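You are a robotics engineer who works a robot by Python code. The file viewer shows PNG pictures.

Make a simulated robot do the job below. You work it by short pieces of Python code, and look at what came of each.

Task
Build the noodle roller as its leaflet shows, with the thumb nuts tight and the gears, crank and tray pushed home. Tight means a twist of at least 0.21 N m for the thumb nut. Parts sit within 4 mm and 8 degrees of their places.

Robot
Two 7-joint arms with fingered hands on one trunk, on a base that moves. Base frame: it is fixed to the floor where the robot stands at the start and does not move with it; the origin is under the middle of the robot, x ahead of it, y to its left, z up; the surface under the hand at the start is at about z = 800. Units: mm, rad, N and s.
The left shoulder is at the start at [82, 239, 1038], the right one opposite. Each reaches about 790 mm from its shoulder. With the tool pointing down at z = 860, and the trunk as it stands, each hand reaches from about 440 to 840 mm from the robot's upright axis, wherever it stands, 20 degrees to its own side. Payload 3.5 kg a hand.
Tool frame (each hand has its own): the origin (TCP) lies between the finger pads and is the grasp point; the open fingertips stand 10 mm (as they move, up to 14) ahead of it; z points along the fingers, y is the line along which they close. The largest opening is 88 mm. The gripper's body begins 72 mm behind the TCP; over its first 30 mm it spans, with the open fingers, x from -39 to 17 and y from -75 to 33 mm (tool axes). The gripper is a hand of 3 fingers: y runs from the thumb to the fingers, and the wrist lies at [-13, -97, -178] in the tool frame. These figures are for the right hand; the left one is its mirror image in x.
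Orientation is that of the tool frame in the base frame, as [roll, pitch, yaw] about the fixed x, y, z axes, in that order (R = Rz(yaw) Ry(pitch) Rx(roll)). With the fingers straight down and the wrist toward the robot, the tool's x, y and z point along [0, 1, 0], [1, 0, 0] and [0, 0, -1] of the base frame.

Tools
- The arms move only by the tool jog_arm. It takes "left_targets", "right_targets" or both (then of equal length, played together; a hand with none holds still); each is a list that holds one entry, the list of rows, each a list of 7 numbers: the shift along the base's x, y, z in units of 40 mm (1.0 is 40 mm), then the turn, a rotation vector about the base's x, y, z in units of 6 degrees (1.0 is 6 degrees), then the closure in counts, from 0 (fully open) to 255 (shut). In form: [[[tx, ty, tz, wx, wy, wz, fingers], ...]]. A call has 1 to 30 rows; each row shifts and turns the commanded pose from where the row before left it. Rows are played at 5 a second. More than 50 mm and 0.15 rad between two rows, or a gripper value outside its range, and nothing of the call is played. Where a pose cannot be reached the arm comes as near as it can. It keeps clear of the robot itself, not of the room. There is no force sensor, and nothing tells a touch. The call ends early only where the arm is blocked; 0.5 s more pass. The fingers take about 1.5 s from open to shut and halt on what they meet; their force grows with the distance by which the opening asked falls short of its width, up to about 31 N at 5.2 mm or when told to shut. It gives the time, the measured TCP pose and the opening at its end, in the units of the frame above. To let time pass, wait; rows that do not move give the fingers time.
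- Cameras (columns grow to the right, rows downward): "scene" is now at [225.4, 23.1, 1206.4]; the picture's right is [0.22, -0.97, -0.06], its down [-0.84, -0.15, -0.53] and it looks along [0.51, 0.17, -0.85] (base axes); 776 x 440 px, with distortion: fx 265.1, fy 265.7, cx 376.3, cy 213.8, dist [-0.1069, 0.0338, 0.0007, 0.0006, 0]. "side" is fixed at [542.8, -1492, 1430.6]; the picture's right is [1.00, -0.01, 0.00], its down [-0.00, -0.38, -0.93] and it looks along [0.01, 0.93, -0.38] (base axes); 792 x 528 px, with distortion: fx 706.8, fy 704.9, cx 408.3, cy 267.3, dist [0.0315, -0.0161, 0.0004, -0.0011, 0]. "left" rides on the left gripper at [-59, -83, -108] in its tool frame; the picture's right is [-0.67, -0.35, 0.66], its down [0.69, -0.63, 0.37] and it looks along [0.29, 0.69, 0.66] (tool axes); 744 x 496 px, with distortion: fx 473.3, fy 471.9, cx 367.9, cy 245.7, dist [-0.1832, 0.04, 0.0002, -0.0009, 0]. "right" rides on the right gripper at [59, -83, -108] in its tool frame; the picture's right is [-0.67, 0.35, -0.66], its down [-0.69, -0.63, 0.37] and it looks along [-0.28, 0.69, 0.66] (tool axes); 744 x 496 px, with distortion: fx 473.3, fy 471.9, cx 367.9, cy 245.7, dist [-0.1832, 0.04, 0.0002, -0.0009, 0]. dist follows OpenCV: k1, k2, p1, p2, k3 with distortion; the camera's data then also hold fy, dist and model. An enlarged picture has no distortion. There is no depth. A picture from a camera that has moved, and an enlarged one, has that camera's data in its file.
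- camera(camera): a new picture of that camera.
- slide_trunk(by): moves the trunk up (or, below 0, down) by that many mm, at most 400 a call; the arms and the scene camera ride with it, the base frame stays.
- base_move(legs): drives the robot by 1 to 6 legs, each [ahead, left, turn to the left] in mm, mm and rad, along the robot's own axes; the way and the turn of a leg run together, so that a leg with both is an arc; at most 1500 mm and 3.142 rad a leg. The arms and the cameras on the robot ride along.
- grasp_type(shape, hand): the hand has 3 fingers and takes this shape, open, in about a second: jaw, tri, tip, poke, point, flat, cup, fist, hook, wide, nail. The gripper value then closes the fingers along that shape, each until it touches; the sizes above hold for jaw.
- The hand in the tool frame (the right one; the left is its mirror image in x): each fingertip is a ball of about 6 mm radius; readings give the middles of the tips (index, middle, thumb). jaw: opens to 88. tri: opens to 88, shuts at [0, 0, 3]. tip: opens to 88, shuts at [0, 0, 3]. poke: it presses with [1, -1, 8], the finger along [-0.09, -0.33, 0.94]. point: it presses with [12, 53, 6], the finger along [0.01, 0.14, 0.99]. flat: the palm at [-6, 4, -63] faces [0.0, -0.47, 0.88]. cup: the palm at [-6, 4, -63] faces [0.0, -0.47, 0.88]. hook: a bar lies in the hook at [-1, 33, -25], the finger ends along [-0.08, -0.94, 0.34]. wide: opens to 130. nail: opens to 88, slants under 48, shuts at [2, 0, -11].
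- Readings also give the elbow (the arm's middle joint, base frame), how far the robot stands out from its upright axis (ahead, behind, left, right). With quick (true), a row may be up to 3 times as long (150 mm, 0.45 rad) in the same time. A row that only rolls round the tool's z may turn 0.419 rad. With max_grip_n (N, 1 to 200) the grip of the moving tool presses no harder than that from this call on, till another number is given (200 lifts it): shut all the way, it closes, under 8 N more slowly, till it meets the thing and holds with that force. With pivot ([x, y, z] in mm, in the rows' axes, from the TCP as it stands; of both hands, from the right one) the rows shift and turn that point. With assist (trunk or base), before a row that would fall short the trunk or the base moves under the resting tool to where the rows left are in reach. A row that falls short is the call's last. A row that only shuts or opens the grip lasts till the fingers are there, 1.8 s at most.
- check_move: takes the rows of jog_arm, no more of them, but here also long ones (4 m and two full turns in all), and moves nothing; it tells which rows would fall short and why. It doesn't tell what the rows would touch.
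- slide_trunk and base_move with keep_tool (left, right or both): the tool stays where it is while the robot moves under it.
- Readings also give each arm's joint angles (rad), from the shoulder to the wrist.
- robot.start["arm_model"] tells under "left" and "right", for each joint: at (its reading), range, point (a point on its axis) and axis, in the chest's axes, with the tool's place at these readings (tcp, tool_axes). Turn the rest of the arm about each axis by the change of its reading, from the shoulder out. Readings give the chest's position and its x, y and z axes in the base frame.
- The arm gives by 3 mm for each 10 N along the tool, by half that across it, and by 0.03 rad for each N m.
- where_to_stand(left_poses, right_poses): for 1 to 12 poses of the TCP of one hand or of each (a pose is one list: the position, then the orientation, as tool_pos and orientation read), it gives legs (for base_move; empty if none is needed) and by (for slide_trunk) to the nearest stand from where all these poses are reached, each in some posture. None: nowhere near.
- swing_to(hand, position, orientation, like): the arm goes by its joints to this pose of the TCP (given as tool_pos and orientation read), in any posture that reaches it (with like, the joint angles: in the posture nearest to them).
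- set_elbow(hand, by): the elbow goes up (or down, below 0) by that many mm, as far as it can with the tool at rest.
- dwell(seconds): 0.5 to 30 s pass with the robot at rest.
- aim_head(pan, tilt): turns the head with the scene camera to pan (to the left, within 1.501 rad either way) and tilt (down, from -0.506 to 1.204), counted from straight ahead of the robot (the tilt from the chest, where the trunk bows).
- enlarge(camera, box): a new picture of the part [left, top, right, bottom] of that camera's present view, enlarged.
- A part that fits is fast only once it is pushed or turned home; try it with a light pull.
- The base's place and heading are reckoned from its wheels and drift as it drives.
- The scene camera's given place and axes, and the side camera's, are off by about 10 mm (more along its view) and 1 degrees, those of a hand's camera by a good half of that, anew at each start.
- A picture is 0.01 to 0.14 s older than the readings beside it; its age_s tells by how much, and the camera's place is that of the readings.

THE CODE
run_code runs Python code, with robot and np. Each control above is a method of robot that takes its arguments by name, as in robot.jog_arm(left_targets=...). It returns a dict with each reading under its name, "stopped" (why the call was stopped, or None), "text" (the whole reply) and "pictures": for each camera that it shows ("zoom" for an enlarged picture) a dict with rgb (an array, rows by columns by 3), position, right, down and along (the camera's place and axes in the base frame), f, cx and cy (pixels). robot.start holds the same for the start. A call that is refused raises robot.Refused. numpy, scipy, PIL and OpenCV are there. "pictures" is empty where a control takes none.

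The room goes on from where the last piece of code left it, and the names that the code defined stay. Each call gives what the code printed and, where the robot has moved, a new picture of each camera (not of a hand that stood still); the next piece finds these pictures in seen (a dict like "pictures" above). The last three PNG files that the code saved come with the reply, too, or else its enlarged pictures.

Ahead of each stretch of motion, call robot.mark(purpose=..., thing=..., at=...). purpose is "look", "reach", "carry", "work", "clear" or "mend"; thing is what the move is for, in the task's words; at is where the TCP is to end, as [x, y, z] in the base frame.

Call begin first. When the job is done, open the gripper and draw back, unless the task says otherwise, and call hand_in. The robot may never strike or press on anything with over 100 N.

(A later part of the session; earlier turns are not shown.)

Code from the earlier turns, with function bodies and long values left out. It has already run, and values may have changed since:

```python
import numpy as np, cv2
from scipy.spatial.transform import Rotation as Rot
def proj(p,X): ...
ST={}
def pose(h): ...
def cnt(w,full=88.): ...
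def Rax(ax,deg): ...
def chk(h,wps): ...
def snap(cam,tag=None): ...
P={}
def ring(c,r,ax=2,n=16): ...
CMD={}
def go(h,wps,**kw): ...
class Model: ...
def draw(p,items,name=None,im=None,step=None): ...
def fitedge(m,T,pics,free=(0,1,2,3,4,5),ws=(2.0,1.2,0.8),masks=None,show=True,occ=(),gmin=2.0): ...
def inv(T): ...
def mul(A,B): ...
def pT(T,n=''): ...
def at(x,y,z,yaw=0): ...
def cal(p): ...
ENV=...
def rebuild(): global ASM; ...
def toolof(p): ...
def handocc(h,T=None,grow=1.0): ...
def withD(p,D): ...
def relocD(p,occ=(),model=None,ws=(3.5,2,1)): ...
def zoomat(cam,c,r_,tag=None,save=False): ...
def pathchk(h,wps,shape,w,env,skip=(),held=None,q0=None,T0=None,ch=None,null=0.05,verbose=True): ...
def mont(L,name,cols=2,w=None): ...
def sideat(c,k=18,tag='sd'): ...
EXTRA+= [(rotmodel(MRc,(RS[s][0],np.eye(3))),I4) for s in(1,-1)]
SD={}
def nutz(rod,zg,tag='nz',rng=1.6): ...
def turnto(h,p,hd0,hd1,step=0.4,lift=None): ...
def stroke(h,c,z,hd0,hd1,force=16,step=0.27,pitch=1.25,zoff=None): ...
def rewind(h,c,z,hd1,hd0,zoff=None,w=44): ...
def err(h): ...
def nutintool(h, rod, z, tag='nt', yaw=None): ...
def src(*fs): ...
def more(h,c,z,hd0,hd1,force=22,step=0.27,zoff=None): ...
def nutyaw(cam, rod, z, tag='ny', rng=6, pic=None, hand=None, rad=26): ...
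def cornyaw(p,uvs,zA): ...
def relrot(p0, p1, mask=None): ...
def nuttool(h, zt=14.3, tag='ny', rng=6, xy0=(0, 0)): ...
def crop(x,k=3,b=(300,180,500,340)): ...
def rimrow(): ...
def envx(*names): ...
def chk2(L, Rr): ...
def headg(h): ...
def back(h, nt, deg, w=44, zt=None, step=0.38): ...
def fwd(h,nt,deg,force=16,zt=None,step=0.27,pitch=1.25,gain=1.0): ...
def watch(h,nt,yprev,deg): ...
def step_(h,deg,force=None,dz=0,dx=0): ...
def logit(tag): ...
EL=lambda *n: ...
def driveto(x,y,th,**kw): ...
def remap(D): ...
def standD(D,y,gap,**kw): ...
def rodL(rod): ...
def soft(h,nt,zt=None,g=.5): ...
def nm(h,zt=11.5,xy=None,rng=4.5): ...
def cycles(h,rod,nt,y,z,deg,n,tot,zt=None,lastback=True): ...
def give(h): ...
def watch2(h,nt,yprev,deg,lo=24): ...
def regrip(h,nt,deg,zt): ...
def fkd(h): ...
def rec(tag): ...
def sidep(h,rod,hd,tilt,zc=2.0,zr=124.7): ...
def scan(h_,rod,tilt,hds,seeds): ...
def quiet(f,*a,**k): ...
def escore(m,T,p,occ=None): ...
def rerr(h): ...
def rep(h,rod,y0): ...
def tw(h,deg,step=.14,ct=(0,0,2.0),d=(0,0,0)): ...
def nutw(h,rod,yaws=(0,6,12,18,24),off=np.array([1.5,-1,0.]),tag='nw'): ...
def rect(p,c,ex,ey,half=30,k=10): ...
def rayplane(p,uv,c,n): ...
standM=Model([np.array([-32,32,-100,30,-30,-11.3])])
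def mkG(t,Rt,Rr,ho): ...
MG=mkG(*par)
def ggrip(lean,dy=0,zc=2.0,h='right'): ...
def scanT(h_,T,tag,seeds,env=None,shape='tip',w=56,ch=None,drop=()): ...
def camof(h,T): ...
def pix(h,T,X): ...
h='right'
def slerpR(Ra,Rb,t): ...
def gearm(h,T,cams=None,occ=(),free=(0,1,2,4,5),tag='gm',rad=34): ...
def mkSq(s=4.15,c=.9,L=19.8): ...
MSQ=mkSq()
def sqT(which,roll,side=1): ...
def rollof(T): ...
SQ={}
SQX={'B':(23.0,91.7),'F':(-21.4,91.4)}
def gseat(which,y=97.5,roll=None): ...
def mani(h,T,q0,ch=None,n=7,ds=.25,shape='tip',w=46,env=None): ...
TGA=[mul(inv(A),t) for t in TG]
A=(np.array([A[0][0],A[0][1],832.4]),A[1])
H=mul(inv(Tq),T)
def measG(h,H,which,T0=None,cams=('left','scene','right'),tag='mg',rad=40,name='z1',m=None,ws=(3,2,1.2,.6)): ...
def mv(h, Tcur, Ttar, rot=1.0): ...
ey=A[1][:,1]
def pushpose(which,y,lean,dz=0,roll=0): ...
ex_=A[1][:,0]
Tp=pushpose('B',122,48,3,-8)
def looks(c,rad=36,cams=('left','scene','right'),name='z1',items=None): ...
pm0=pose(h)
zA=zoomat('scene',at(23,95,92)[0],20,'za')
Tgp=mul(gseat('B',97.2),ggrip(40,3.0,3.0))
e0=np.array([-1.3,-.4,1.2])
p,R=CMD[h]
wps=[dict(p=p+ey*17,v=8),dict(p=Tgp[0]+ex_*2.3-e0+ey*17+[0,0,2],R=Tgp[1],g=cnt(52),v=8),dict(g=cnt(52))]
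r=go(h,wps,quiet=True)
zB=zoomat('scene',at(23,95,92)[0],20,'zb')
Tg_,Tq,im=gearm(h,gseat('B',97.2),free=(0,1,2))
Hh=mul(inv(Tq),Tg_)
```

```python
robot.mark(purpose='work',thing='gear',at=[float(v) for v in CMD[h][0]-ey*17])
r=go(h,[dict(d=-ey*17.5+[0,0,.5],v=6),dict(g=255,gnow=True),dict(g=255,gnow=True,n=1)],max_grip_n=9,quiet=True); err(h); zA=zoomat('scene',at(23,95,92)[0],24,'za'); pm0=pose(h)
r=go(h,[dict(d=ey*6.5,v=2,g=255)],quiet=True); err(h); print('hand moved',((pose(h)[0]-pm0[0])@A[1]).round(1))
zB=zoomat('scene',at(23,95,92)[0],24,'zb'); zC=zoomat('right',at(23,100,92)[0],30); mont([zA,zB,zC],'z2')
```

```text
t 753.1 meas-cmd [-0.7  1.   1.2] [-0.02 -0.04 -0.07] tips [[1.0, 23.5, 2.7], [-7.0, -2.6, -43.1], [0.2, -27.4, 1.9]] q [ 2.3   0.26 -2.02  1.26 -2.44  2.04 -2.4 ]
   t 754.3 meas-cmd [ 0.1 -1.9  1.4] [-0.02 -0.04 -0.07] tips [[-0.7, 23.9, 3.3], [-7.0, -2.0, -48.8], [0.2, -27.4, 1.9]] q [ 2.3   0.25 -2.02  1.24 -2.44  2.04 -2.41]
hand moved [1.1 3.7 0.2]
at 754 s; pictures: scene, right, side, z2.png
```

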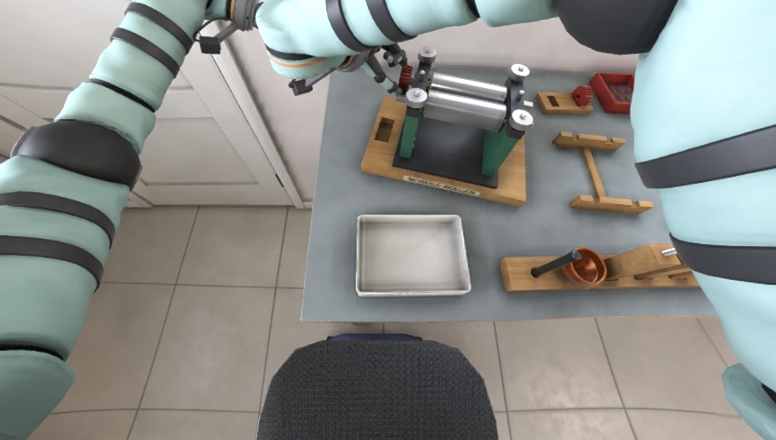

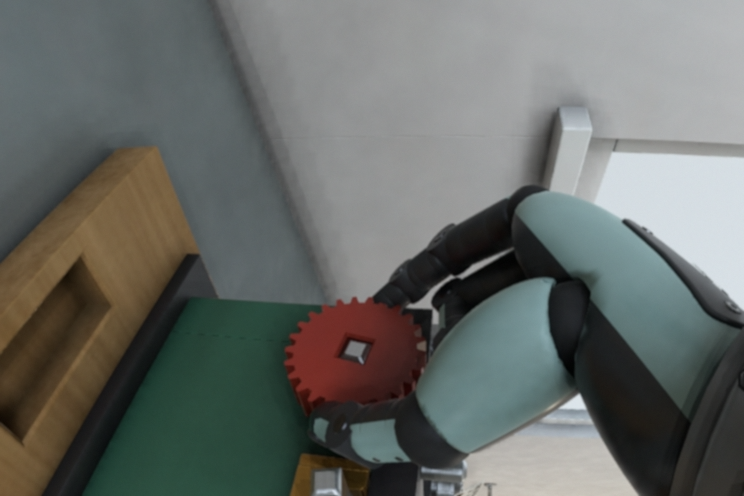

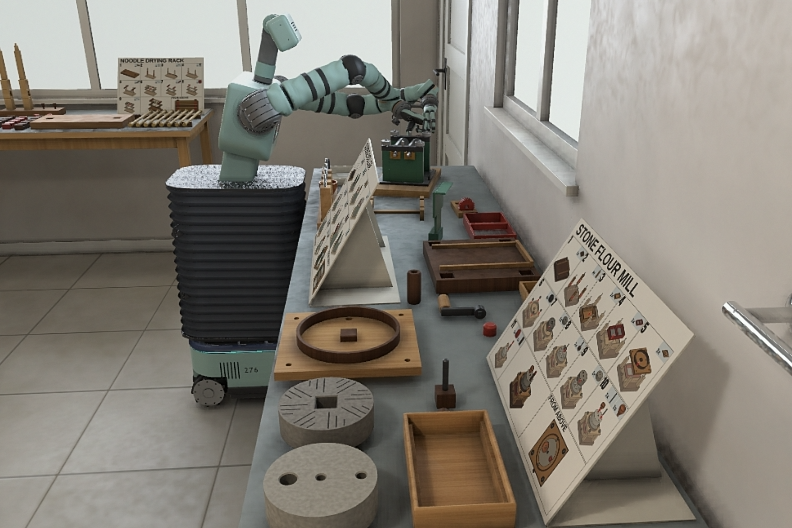

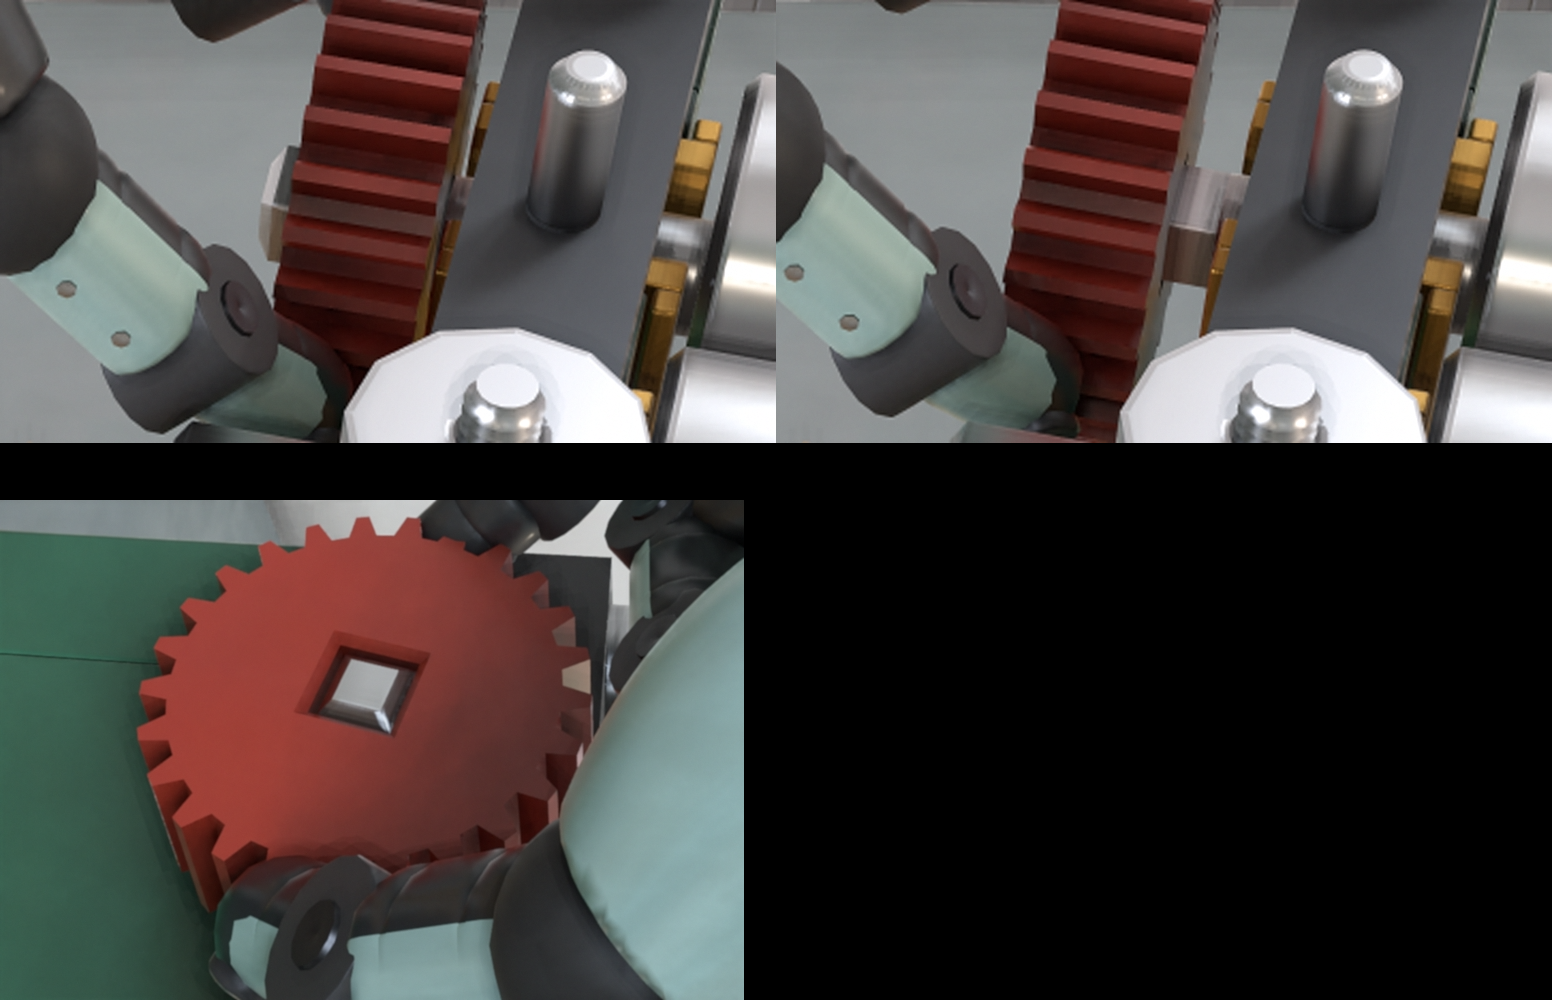

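```python
r=go(h,[dict(d=-ey*12.5,v=2.5,g=255)],max_grip_n=20,quiet=True); err(h); zA=zoomat('scene',at(23,95,92)[0],24,'za')
robot.mark(purpose='clear',thing='gear',at=[float(v) for v in CMD[h][0]+ey*24+[0,0,30]])
r=go(h,[dict(g=cnt(51),gnow=True),dict(d=ey*21+[0,0,6],v=10)],quiet=True); err(h)
T=measG(h,H,'B',T0=gseat('B',96.5),cams=('left','scene')); zB=zoomat('scene',at(23,95,92)[0],24,'zb'); mont([zA,zB],'z2')
```

```text
t 755.5 meas-cmd [-1.9  3.2  1.9] [ 0.11 -0.21  0.1 ] tips [[2.9, 23.4, 3.1], [-7.0, -2.0, -48.8], [1.9, -25.1, 2.6]] q [ 2.31  0.28 -2.02  1.29 -2.44  2.03 -2.38]
   t 757.6 meas-cmd [-1.1 -0.7  0. ] [ 0.03 -0.05 -0.13] tips [[0.2, 31.7, 3.9], [-7.0, -3.0, -40.5], [-0.7, -35.3, 3.5]] q [ 2.31  0.22 -2.02  1.18 -2.42  2.04 -2.44]
  edges: ['mgleft n1095 in0.52', 'mgscene n758 in0.51']
   gear rel. shaft [ 1.17 96.63 -0.92] rot [ 0.2 -0.2 -0.2] inner face 88.6
at 758 s; pictures: scene, right, side, z1.png, z2.png
```

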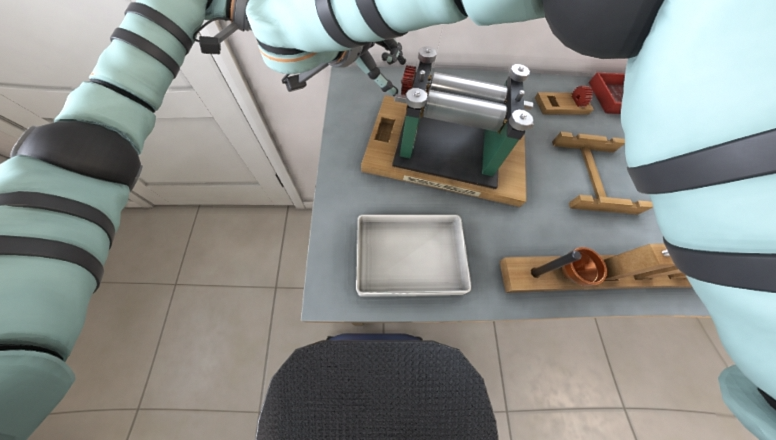

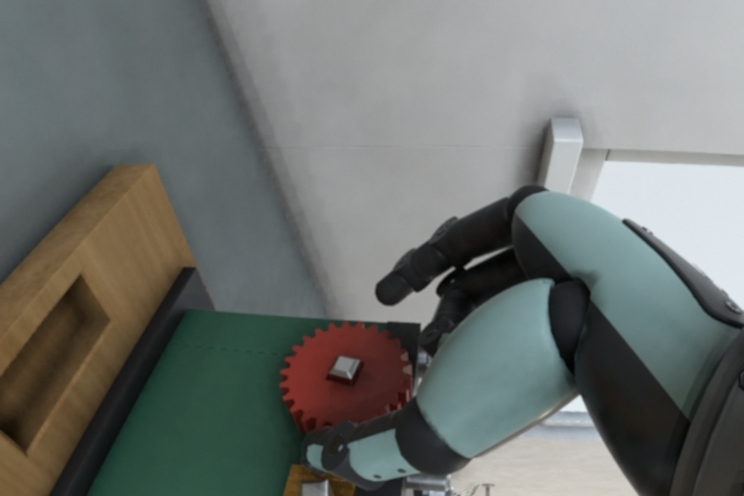

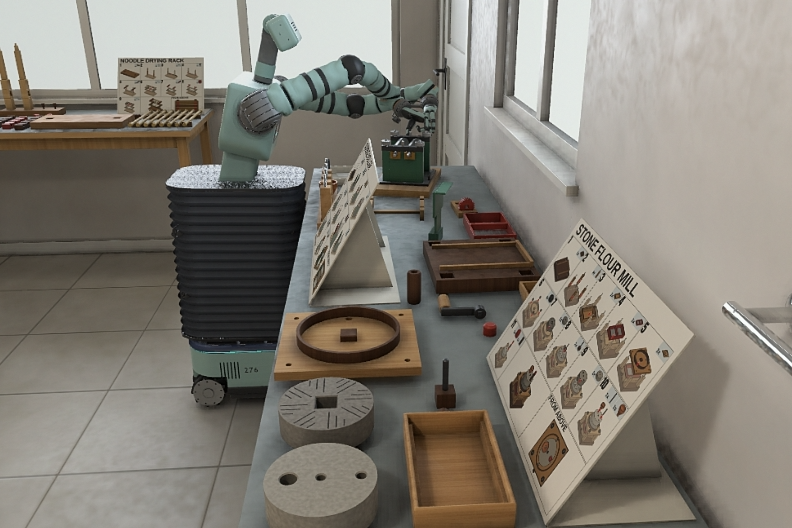

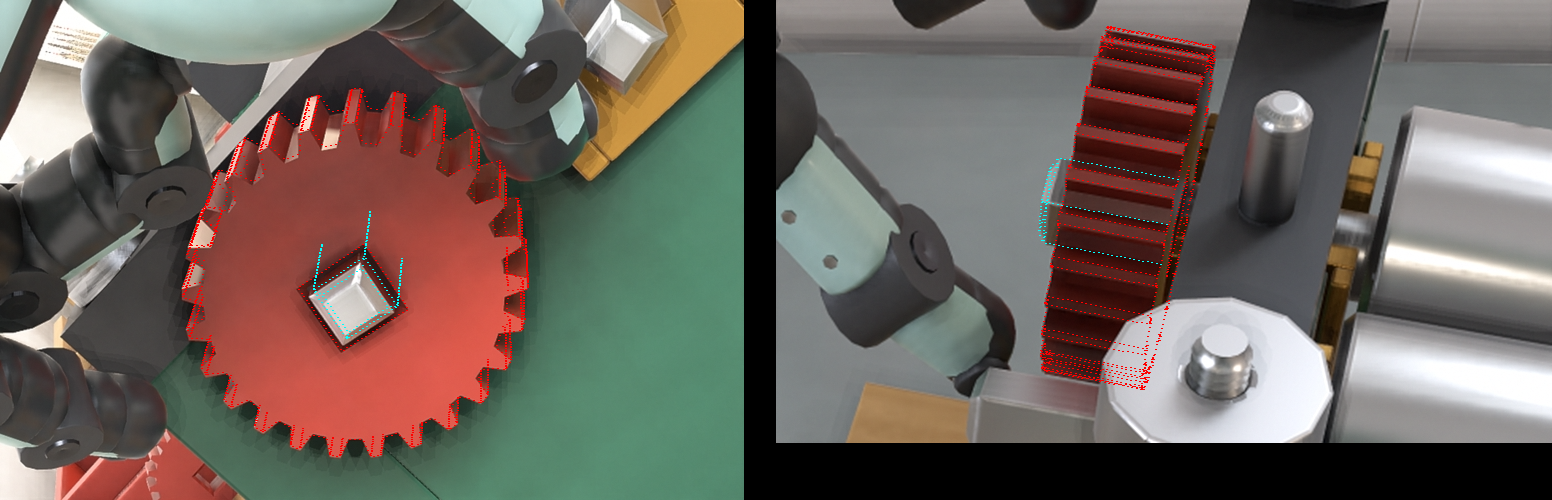

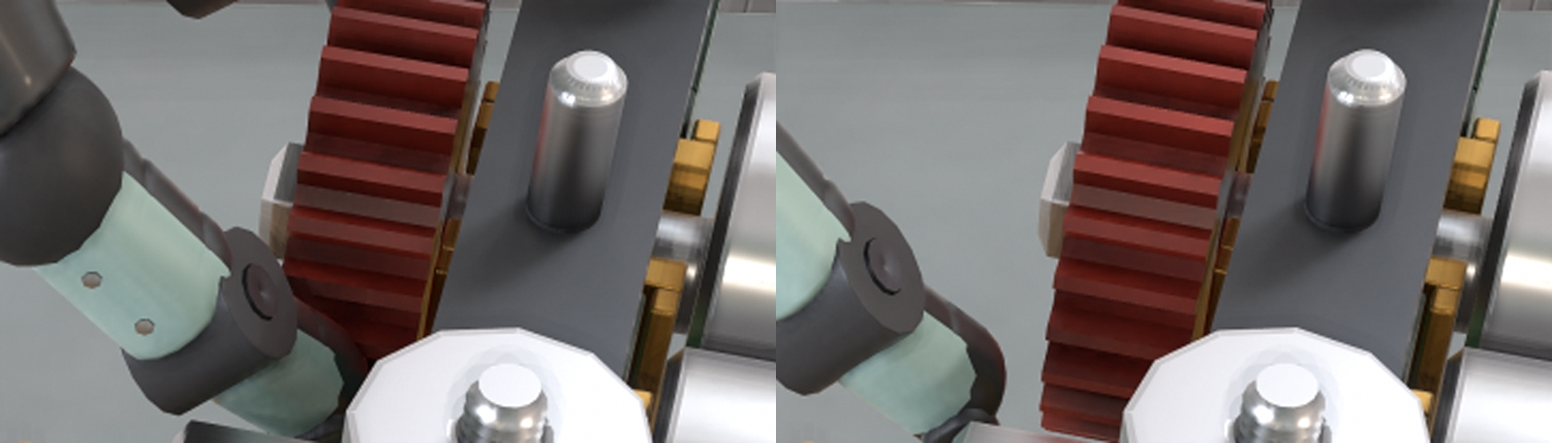

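```python
GC=Model([],ring([0,8,0],23,1,24),[(1,np.zeros(3),23.5,-8,8)]); EXTRA.append((GC,mul(inv(A),gseat('B',96.5)))); rebuild()
TG=[mul(A,t) for t in TGA]; GG2=ggrip(35,3.2,3.3); Tg=mul(TG[1],GG2); hov=Tg[0]-Tg[1][:,2]*12+[0,0,32]; p,R=CMD[h]
robot.mark(purpose='reach',thing='gear',at=[float(v) for v in Tg[0]])
wps=[dict(p=p+[8,2,62],v=30),dict(p=[580,870,1015],R=slerpR(R,Tg[1],.2),v=42),dict(p=[640,690,1015],R=slerpR(R,Tg[1],.6),g=cnt(64),v=44),dict(p=[688,545,930],R=slerpR(R,Tg[1],.95),v=42),dict(p=hov,R=Tg[1],v=28)]
pathchk(h,wps+[dict(p=Tg[0])],'tip',52,ENV); chk(h,wps+[dict(p=Tg[0])])
```

```text
wp 0 [547. 932. 996.] (7.3, 'asm', 'ttip')  m 0.45 e 0 [ 2.43  0.21 -2.09  1.08 -2.26  1.97 -2.55] [ 302.  807. 1204.]
  wp 1 [ 580.  870. 1015.] (34.8, 'asm', 'ttip')  m 0.44 e 0 [ 2.46  0.42 -2.13  1.25 -2.21  1.8  -2.54] [ 315.  749. 1232.]
  wp 2 [ 640.  690. 1015.] (42.4, 'asm', 'ttip')  m 0.36 e 0 [ 2.41  0.93 -2.19  1.47 -2.27  1.43 -2.64] [ 319.  594. 1237.]
  wp 3 [688. 545. 930.] (40.9, 'asm', 'cam')  m 0.20 e 0 [ 2.13  1.18 -2.14  1.32 -2.23  1.   -2.8 ] [ 321.  514. 1171.]
  wp 4 [696. 517. 870.] (26.6, 'gears', 'itip')  m 0.22 e 0 [ 1.97  1.17 -2.12  1.24 -2.25  0.85 -2.73] [ 330.  509. 1138.]
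  wp 5 [697. 510. 828.] (3.9, 'gears', 'middle')  m 0.30 e 0 [ 1.88  1.13 -2.12  1.19 -2.3   0.78 -2.64] [ 338.  512. 1114.]
right 8 rows: every row is in reach
right fingertips at the last pose, as now bent (base frame): [[729.0, 514.0, 825.0], [691.0, 527.0, 865.0], [664.0, 501.0, 826.0]]
at 758 s; pictures: scene, side
```

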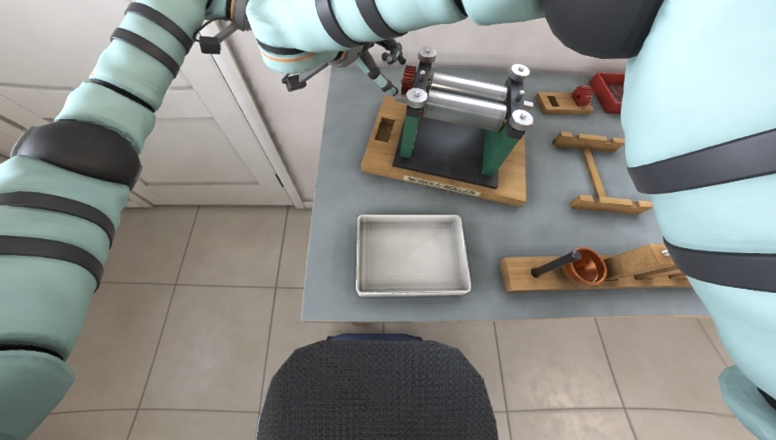

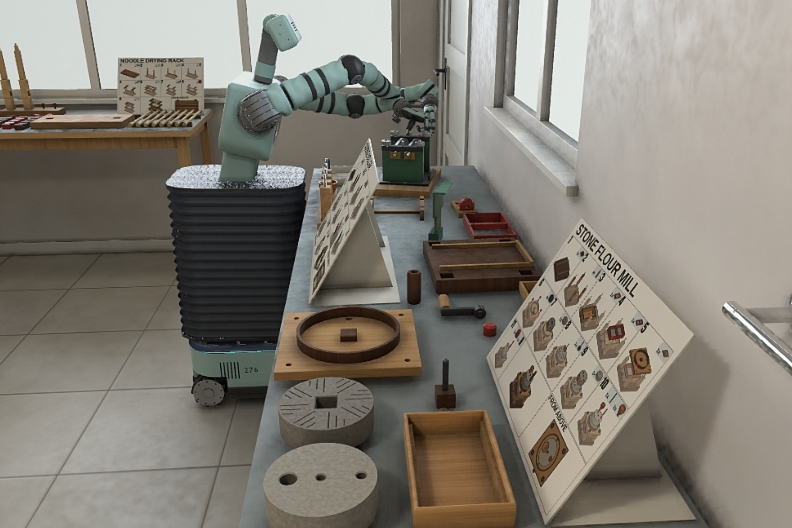

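```python
for y_ in (128,108): scanT(h,mul(gseat('F',y_),GG2),'F%d'%y_,[[2.35,.25,-2.05,1.15,-2.1,1.9,-2.6]],w=46)
Tf=mul(gseat('F',128),GG2); c_=chk(h,[dict(p=Tf[0],R=Tf[1])])
r=go(h,wps,quiet=True); print(r['stopped'],[k for k in r if 'reach' in k]); err(h)
T,Tq,im=gearm(h,TG[1],occ=[(standM,TG[0])]); pT(T,'gear by hand cam'); pT(TG[1],'before')
ims=[im]; Dl=relocD(snap('left','sq_lf'),[handocc('left')],ws=(7,4,2,1))
p_=withD(zoomat('left',sqT('F',0)[0],15,'sqF'),Dl); Ts=fitedge(MSQ,sqT('F',SQ['F']),[p_],free=(0,2,4),ws=(1.5,.8,.4,.25),prior=(3,3,3,.1,.3,.1)); print('F roll %.1f'%rollof(Ts),mul(inv(A),Ts)[0].round(1)); ims.append(draw(p_,[(MSQ,Ts)]))
p_=withD(zoomat('left',gseat('B',100)[0],34,'gB'),Dl); Tb=fitedge(MG,gseat('B',96.5),[p_],free=(0,2,4),ws=(1.5,.8,.4)); print('gear B roll %.1f'%rollof(Tb),mul(inv(A),Tb)[0].round(1)); ims.append(draw(p_,[(MG,Tb)])); mont(ims,'z1')
```

```text
F128 m0.39 [ 2.4  0.2 -2.   1.1 -1.9  1.9 -2.6] el [ 313.  805. 1186.] asm:itip:21 table:itip:112 spindle:upper:145
F108 m0.45 [ 2.4  0.3 -2.   1.2 -1.9  1.9 -2.6] el [ 319.  785. 1197.] asm:itip:1 table:itip:112 spindle:upper:148
right 2 rows: every row is in reach
right fingertips at the last pose, as now bent (base frame): [[524.0, 945.0, 918.0], [501.0, 967.0, 964.0], [460.0, 951.0, 932.0]]
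None []
   t 762.4 meas-cmd [1.1 0.9 0.2] [-0.14 -0.23 -0.18] tips [[-0.3, 37.5, 4.1], [-7.0, -3.0, -40.5], [0.0, -38.3, 1.7]] q [ 1.88  1.21 -1.94  1.26 -2.35  0.94 -2.79]
  edges: ['gm n978 in0.81']
gear by hand cam [698.2 506.  826.3] rpy deg [-0.  -0.  12.2]
before [698.  505.4 825.1] rpy deg [ 0.   0.  11.8]
  edges: ['sqF n155 in0.91']
F roll 11.6 [-23.2 109.2  91. ]
  edges: ['gB n1364 in0.77']
gear B roll -11.4 [23.9 96.6 91. ]
at 762 s; pictures: scene, right, side, z1.png
```

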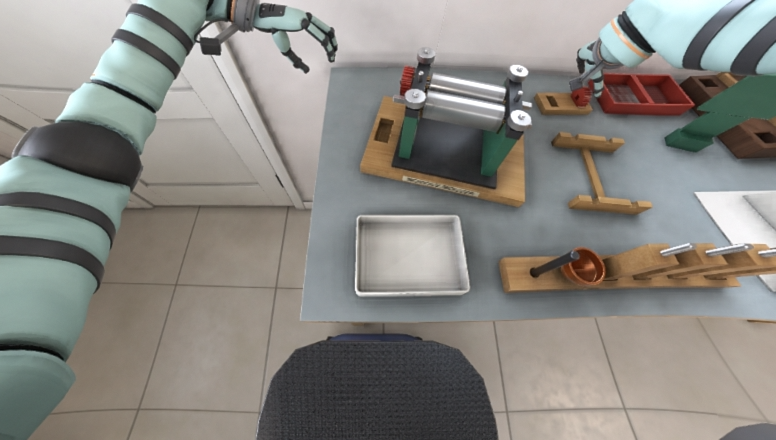

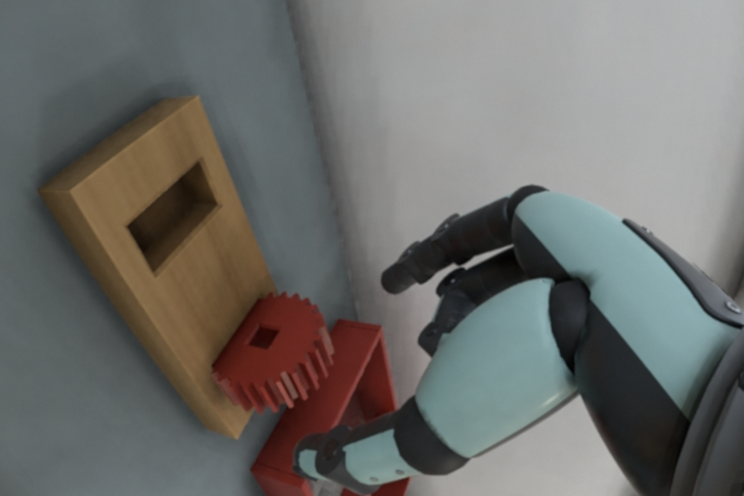

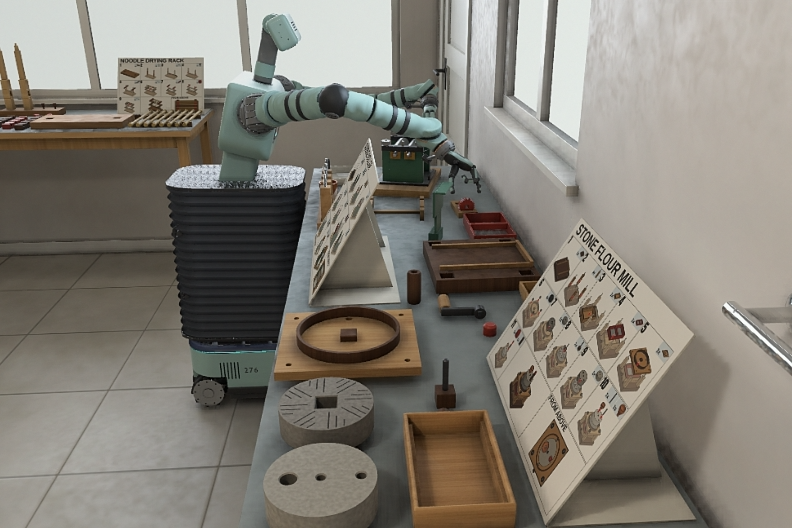

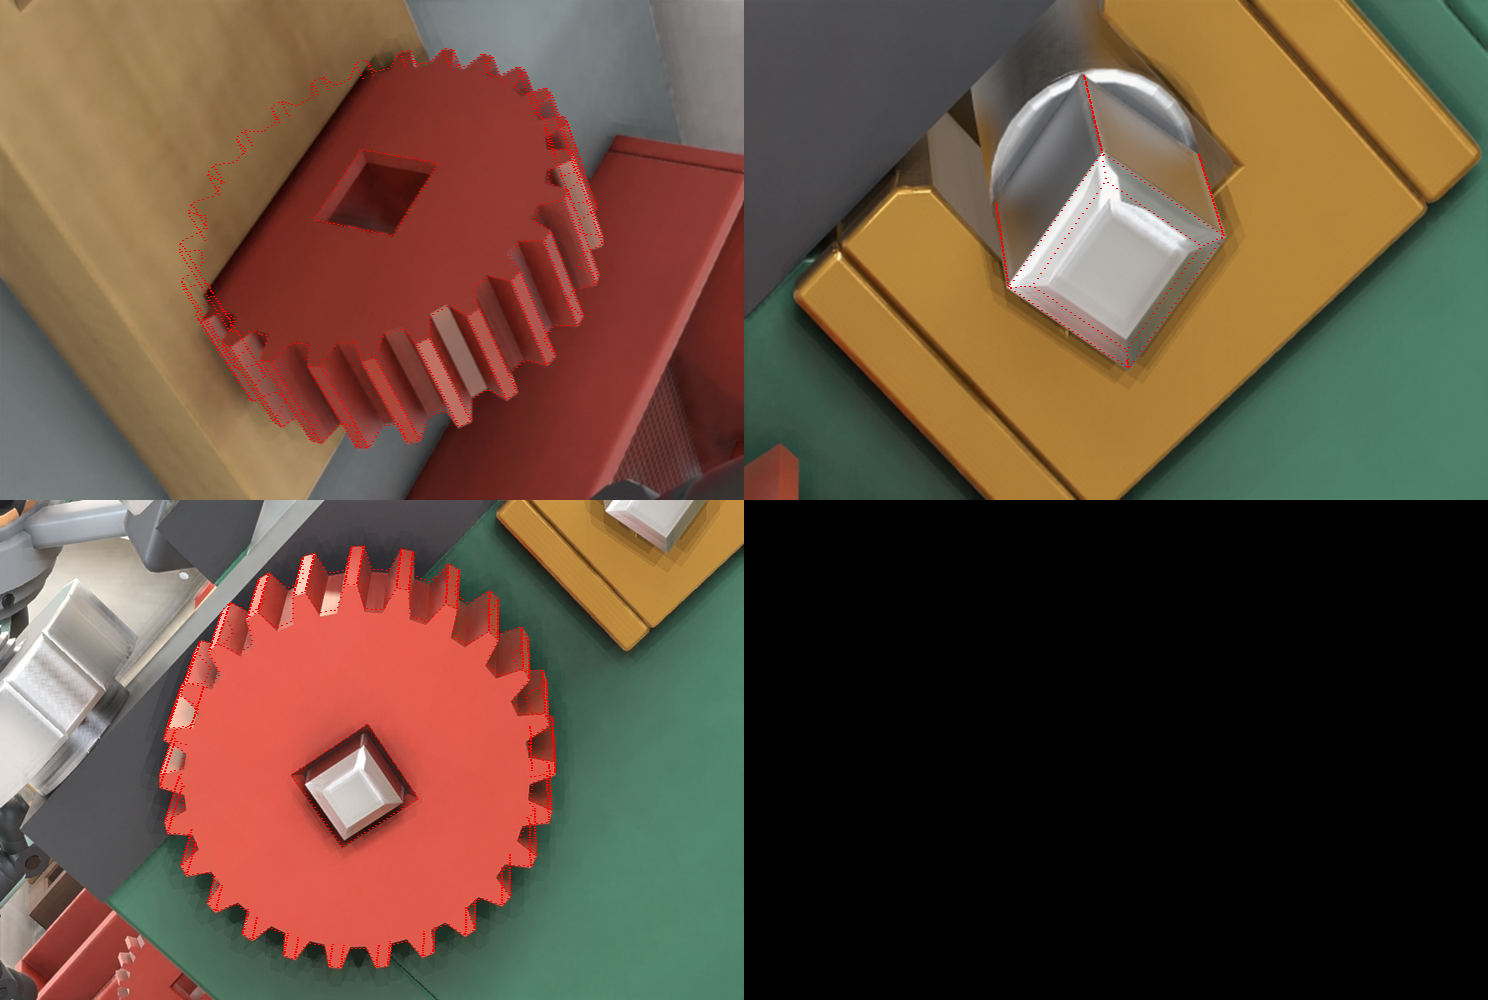

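```python
SQX['F']=(-23.1,91.2); SQ['F']=11.5; SQX['B']=(23.8,91.3)
TG[1]=(np.array([698.2,505.9,826.2]),T[1]); Td=mul(TG[1],GG2); p,R=CMD[h]; p1=p+(Td[0]-Tq[0]); print(p1-p)
r=go(h,[dict(p=p1-Td[1][:,2]*5+[0,0,8],v=20),dict(p=p1+[0,0,.3],v=8)],quiet=True); err(h)
T,Tq,im=gearm(h,TG[1],occ=[(standM,TG[0])]); H=mul(inv(Tq),T); print('gear in tool',H[0].round(1),'tips in gear',((np.array(ST[h+'_fingertips'])-H[0])@H[1]).round(1).tolist())
s=withD(sideat(TG[1][0]+[0,0,10],11,'gsd'),mul(A,SD['rel'])); mont([im,s],'z1')
```

```text
[  2.119  -4.438 -41.819]
   t 763.8 meas-cmd [-0.8  0.7  0.4] [-0.14 -0.23 -0.18] tips [[-0.3, 37.5, 4.1], [-7.0, -3.0, -40.5], [0.0, -38.3, 1.7]] q [ 1.79  1.17 -1.94  1.22 -2.4   0.88 -2.7 ]
  edges: ['gm n538 in0.79']
gear in tool [-3.   1.4  5.4] tips in gear [[36.1, 2.7, -0.4], [-4.4, 23.1, 39.9], [-39.7, 4.8, 1.2]]
at 764 s; pictures: scene, right, side, z1.png
```

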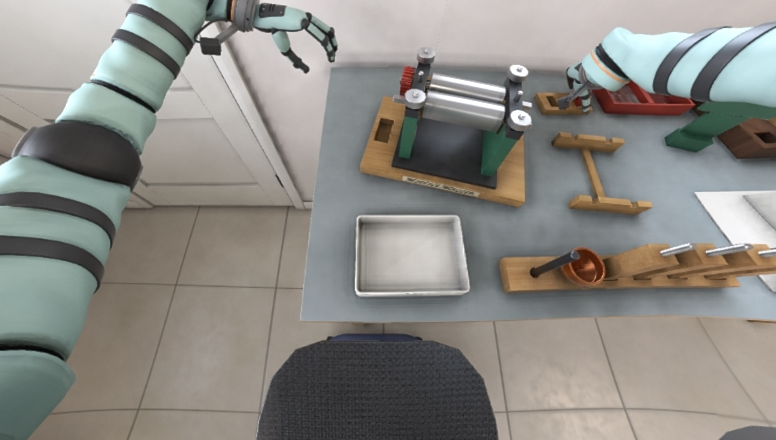

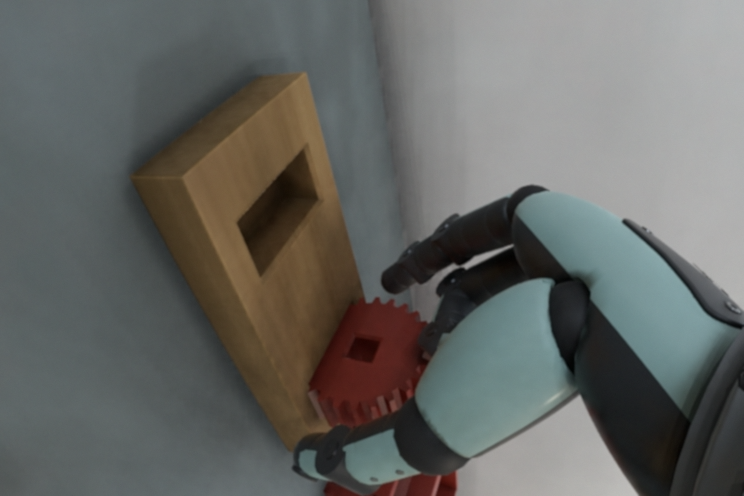

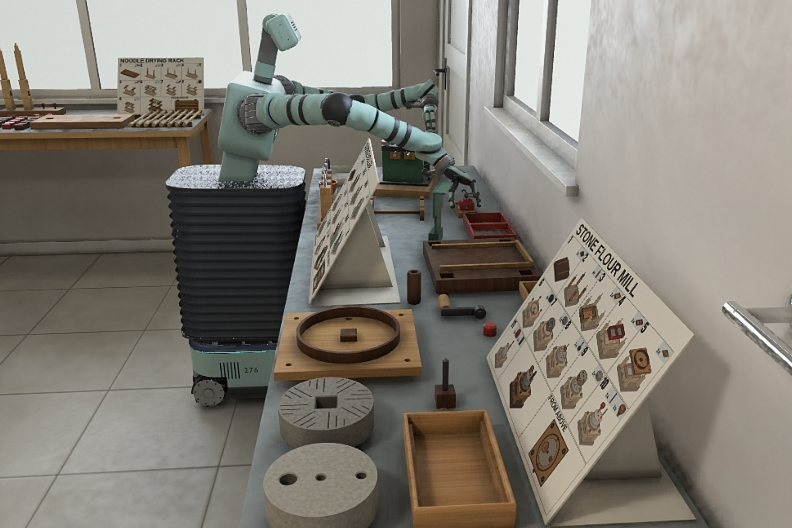

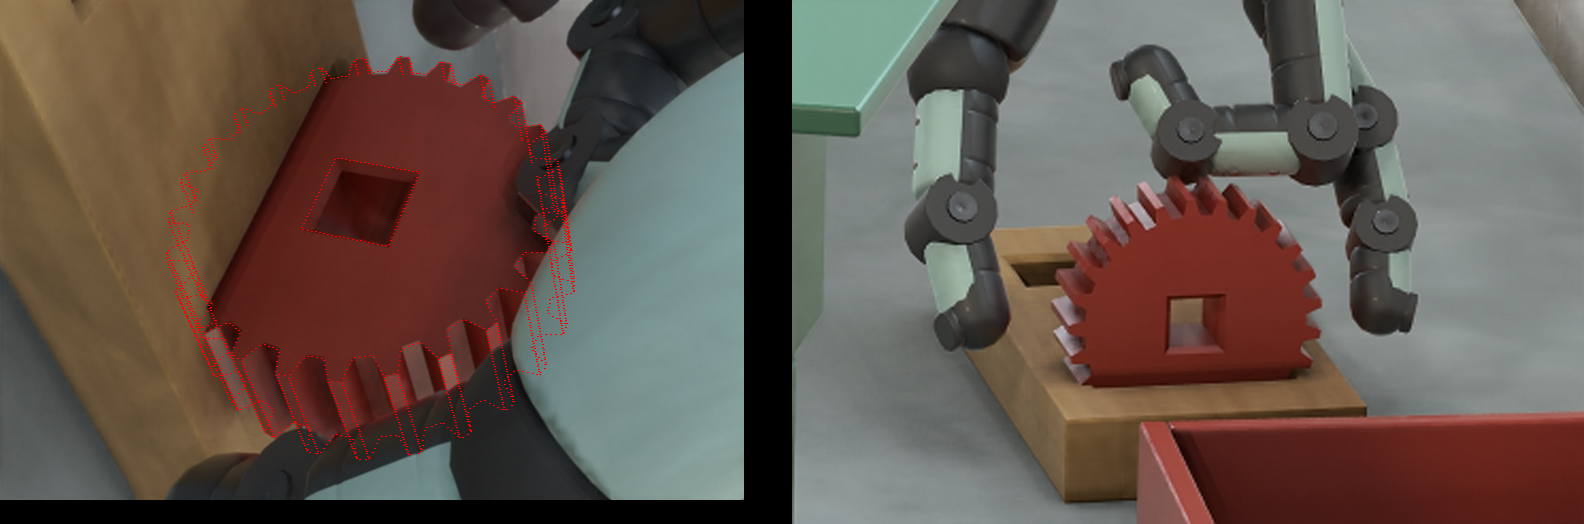

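```python
p,R=CMD[h]
r=go(h,[dict(p=p+R[:,1]*1.8,g=255,gnow=True),dict(g=255,gnow=True),dict(g=255,gnow=True,n=1)],max_grip_n=16,quiet=True); err(h)
robot.mark(purpose='carry',thing='gear',at=[float(v) for v in mul(gseat('F',108),GG2)[0]])
r=go(h,[dict(d=[0,0,16],v=8),dict(d=[0,0,24],v=20)],quiet=True); err(h)
H=(H[0]-[0,1.8,0],H[1]); T0=mul(pose(h),H); T,Tq,im=gearm(h,T0,free=(0,1,2,3,4,5)); H=mul(inv(Tq),T); pT(mul(H,GG2),'dev from plan'); print('gear in tool',H[0].round(1),'tips in gear',((np.array(ST[h+'_fingertips'])-H[0])@H[1]).round(1).tolist())
s=withD(sideat(T[0],11,'gsd'),mul(A,SD['rel'])); mont([im,s],'z1')
```

```text
t 764.9 meas-cmd [-0.9 -0.2  0.7] [-0.14 -0.23 -0.18] tips [[0.0, 29.2, 3.5], [-7.0, -3.0, -40.5], [0.8, -28.6, 1.7]] q [ 1.79  1.16 -1.94  1.21 -2.4   0.88 -2.7 ]
   t 766.2 meas-cmd [0.8 0.3 0.2] [-0.14 -0.23 -0.18] tips [[0.8, 22.5, 3.6], [-6.6, -2.6, -47.7], [0.6, -27.6, 2.8]] q [ 1.87  1.2  -1.94  1.24 -2.34  0.93 -2.8 ]
  edges: ['gm n593 in0.42']
dev from plan [ 4.1 -1.9 -2.4] rpy deg [ 1.  -2.3  1.5]
gear in tool [ 1.2 -2.1  2.6] tips in gear [[24.6, -0.1, -0.6], [-1.2, 20.6, 46.6], [-25.5, -1.4, 0.2]]
at 766 s; pictures: scene, right, side, z1.png
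```

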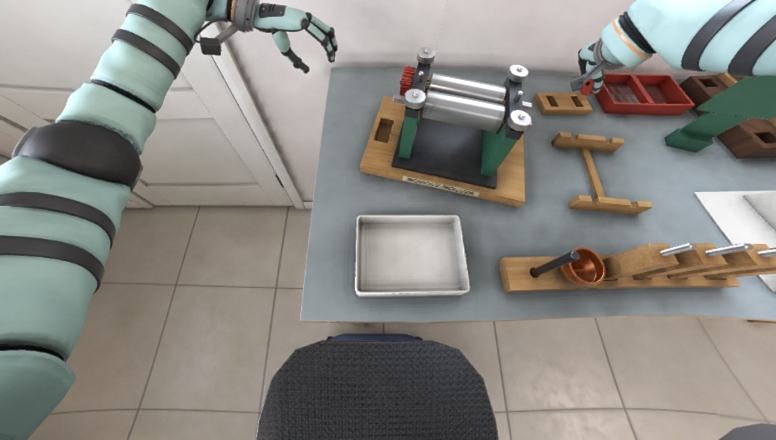

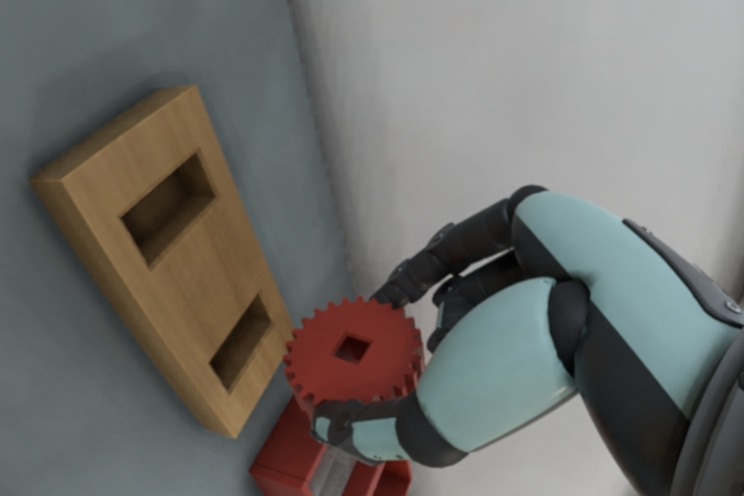

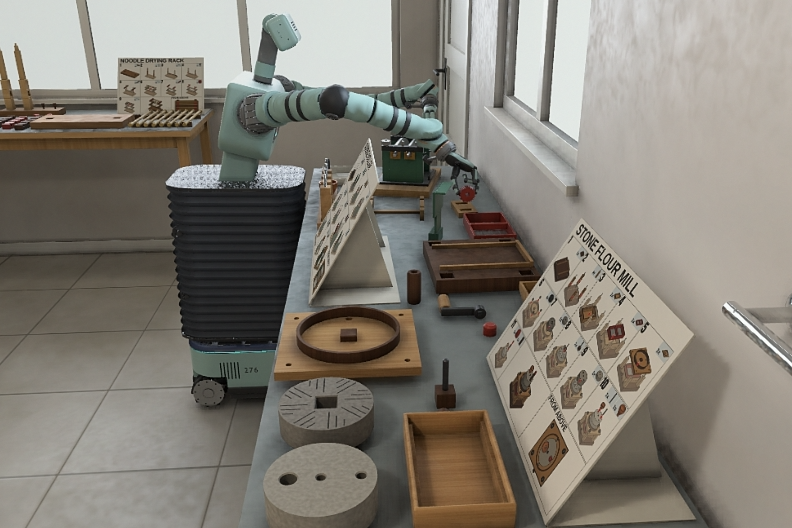

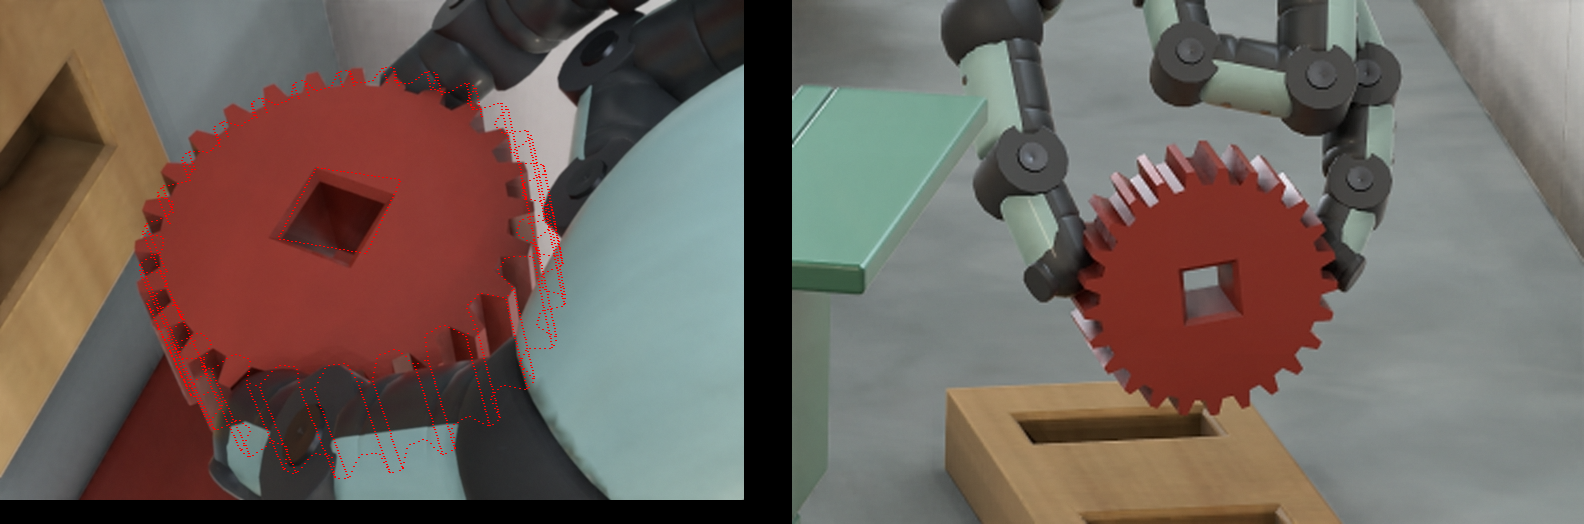

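```python
def gearm2(h,T,tilts=(-14,-7,0,7,14),rolls=(-7,0,7),extra=(),rad=34):
    a=cal(zoomat(h,T[0],rad,'gm')); Tq=toolof(a); ho=handocc(h,Tq); best=[]
    for tx in tilts:
        for ry in rolls:
            Ti=(T[0],T[1]@Rax([1,0,0],tx)@Rax([0,1,0],ry))
            Ti=quiet(fitedge,MG,Ti,[a],free=(0,1,2),ws=(3,2),occ=[ho],show=False); Ti=quiet(fitedge,MG,Ti,[a],ws=(1.5,.8,.5),occ=[ho],show=False)
            best.append((escore(MG,Ti,a),tx,ry,Ti))
    best.sort(key=lambda t:-t[0]); print([(round(b[0],1),b[1],b[2]) for b in best[:4]]); T=best[0][3]; return T,Tq,draw(a,[(MG,T)])
T,Tq,im=gearm2(h,mul(pose(h),H)); H=mul(inv(Tq),T); pT(T,'world'); print('gear in tool',H[0].round(1),'tips in gear',((np.array(ST[h+'_fingertips'])-H[0])@H[1]).round(1).tolist())
mont([im,draw(s,[(MG,T)])],'z1')
```

```text
[(np.float64(24.1), 0, -7), (np.float64(23.2), 0, 7), (np.float64(20.9), -7, -7), (np.float64(19.9), 7, 0)]
world [696.7 508.8 864.1] rpy deg [ 1.  -7.  11.3]
gear in tool [ 1.4 -1.9  4.1] tips in gear [[24.3, 0.0, -2.2], [4.7, 24.1, 46.3], [-25.3, -0.0, 4.6]]
at 766 s; pictures: z1.png
```

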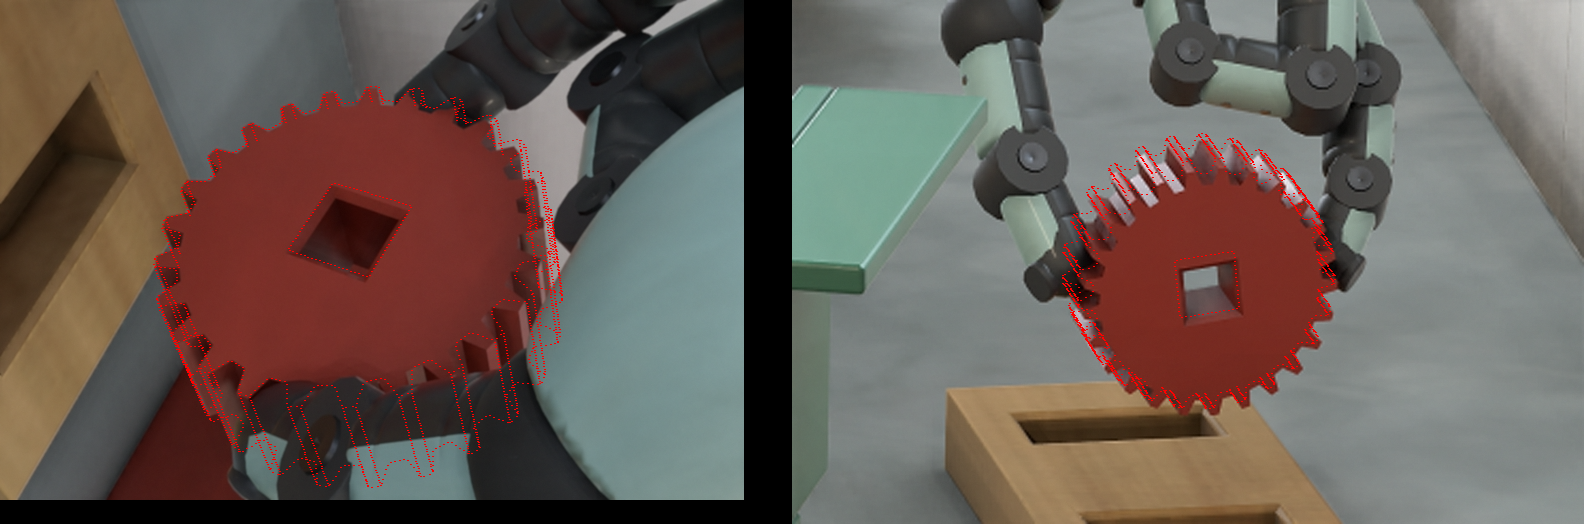

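```python
from scipy.optimize import least_squares
a=P['gm']; a=cal(a)
def pnp(T0,obs):
    f=lambda x: np.concatenate([(proj(p_,np.array(X)@(Rot.from_rotvec(x[3:]).as_matrix()@T0[1]).T+T0[0]+x[:3])-np.array(uv)).ravel()*w for p_,X,uv,w in obs])
    s_=least_squares(f,np.zeros(6)); print('res',np.abs(s_.fun).max().round(1)); return T0[0]+s_.x[:3],Rot.from_rotvec(s_.x[3:]).as_matrix()@T0[1]
q=5.53
T2_=pnp(T,[(a,[(q,8,-q),(q,8,q),(-q,8,q),(-q,8,-q)],[(333,185),(408,215),(366,282),(287,253)],1),(s,[(-q,-8,q),(q,-8,q),(q,-8,-q),(-q,-8,-q)],[(387,268),(446,259),(451,315),(392,326)],.3)]); pT(T2_,'pnp')
ho=handocc(h,Tq)
T=fitedge(MG,T2_,[a],ws=(1.2,.8,.5,.4),occ=[ho],prior=(5,5,5,.3,.3,.3)); pT(T,'fit'); print(escore(MG,T,a))
mont([draw(a,[(MG,T)]),draw(s,[(MG,T)])],'z1')
```

```text
res 2.3
pnp [697.5 507.3 863.2] rpy deg [ 2.8 -8.3 11.1]
  edges: ['gm n791 in0.78']
fit [699.2 506.1 862.2] rpy deg [ 2.9 -7.8 12.5]
29.855890064500063
at 766 s; pictures: z1.png
```

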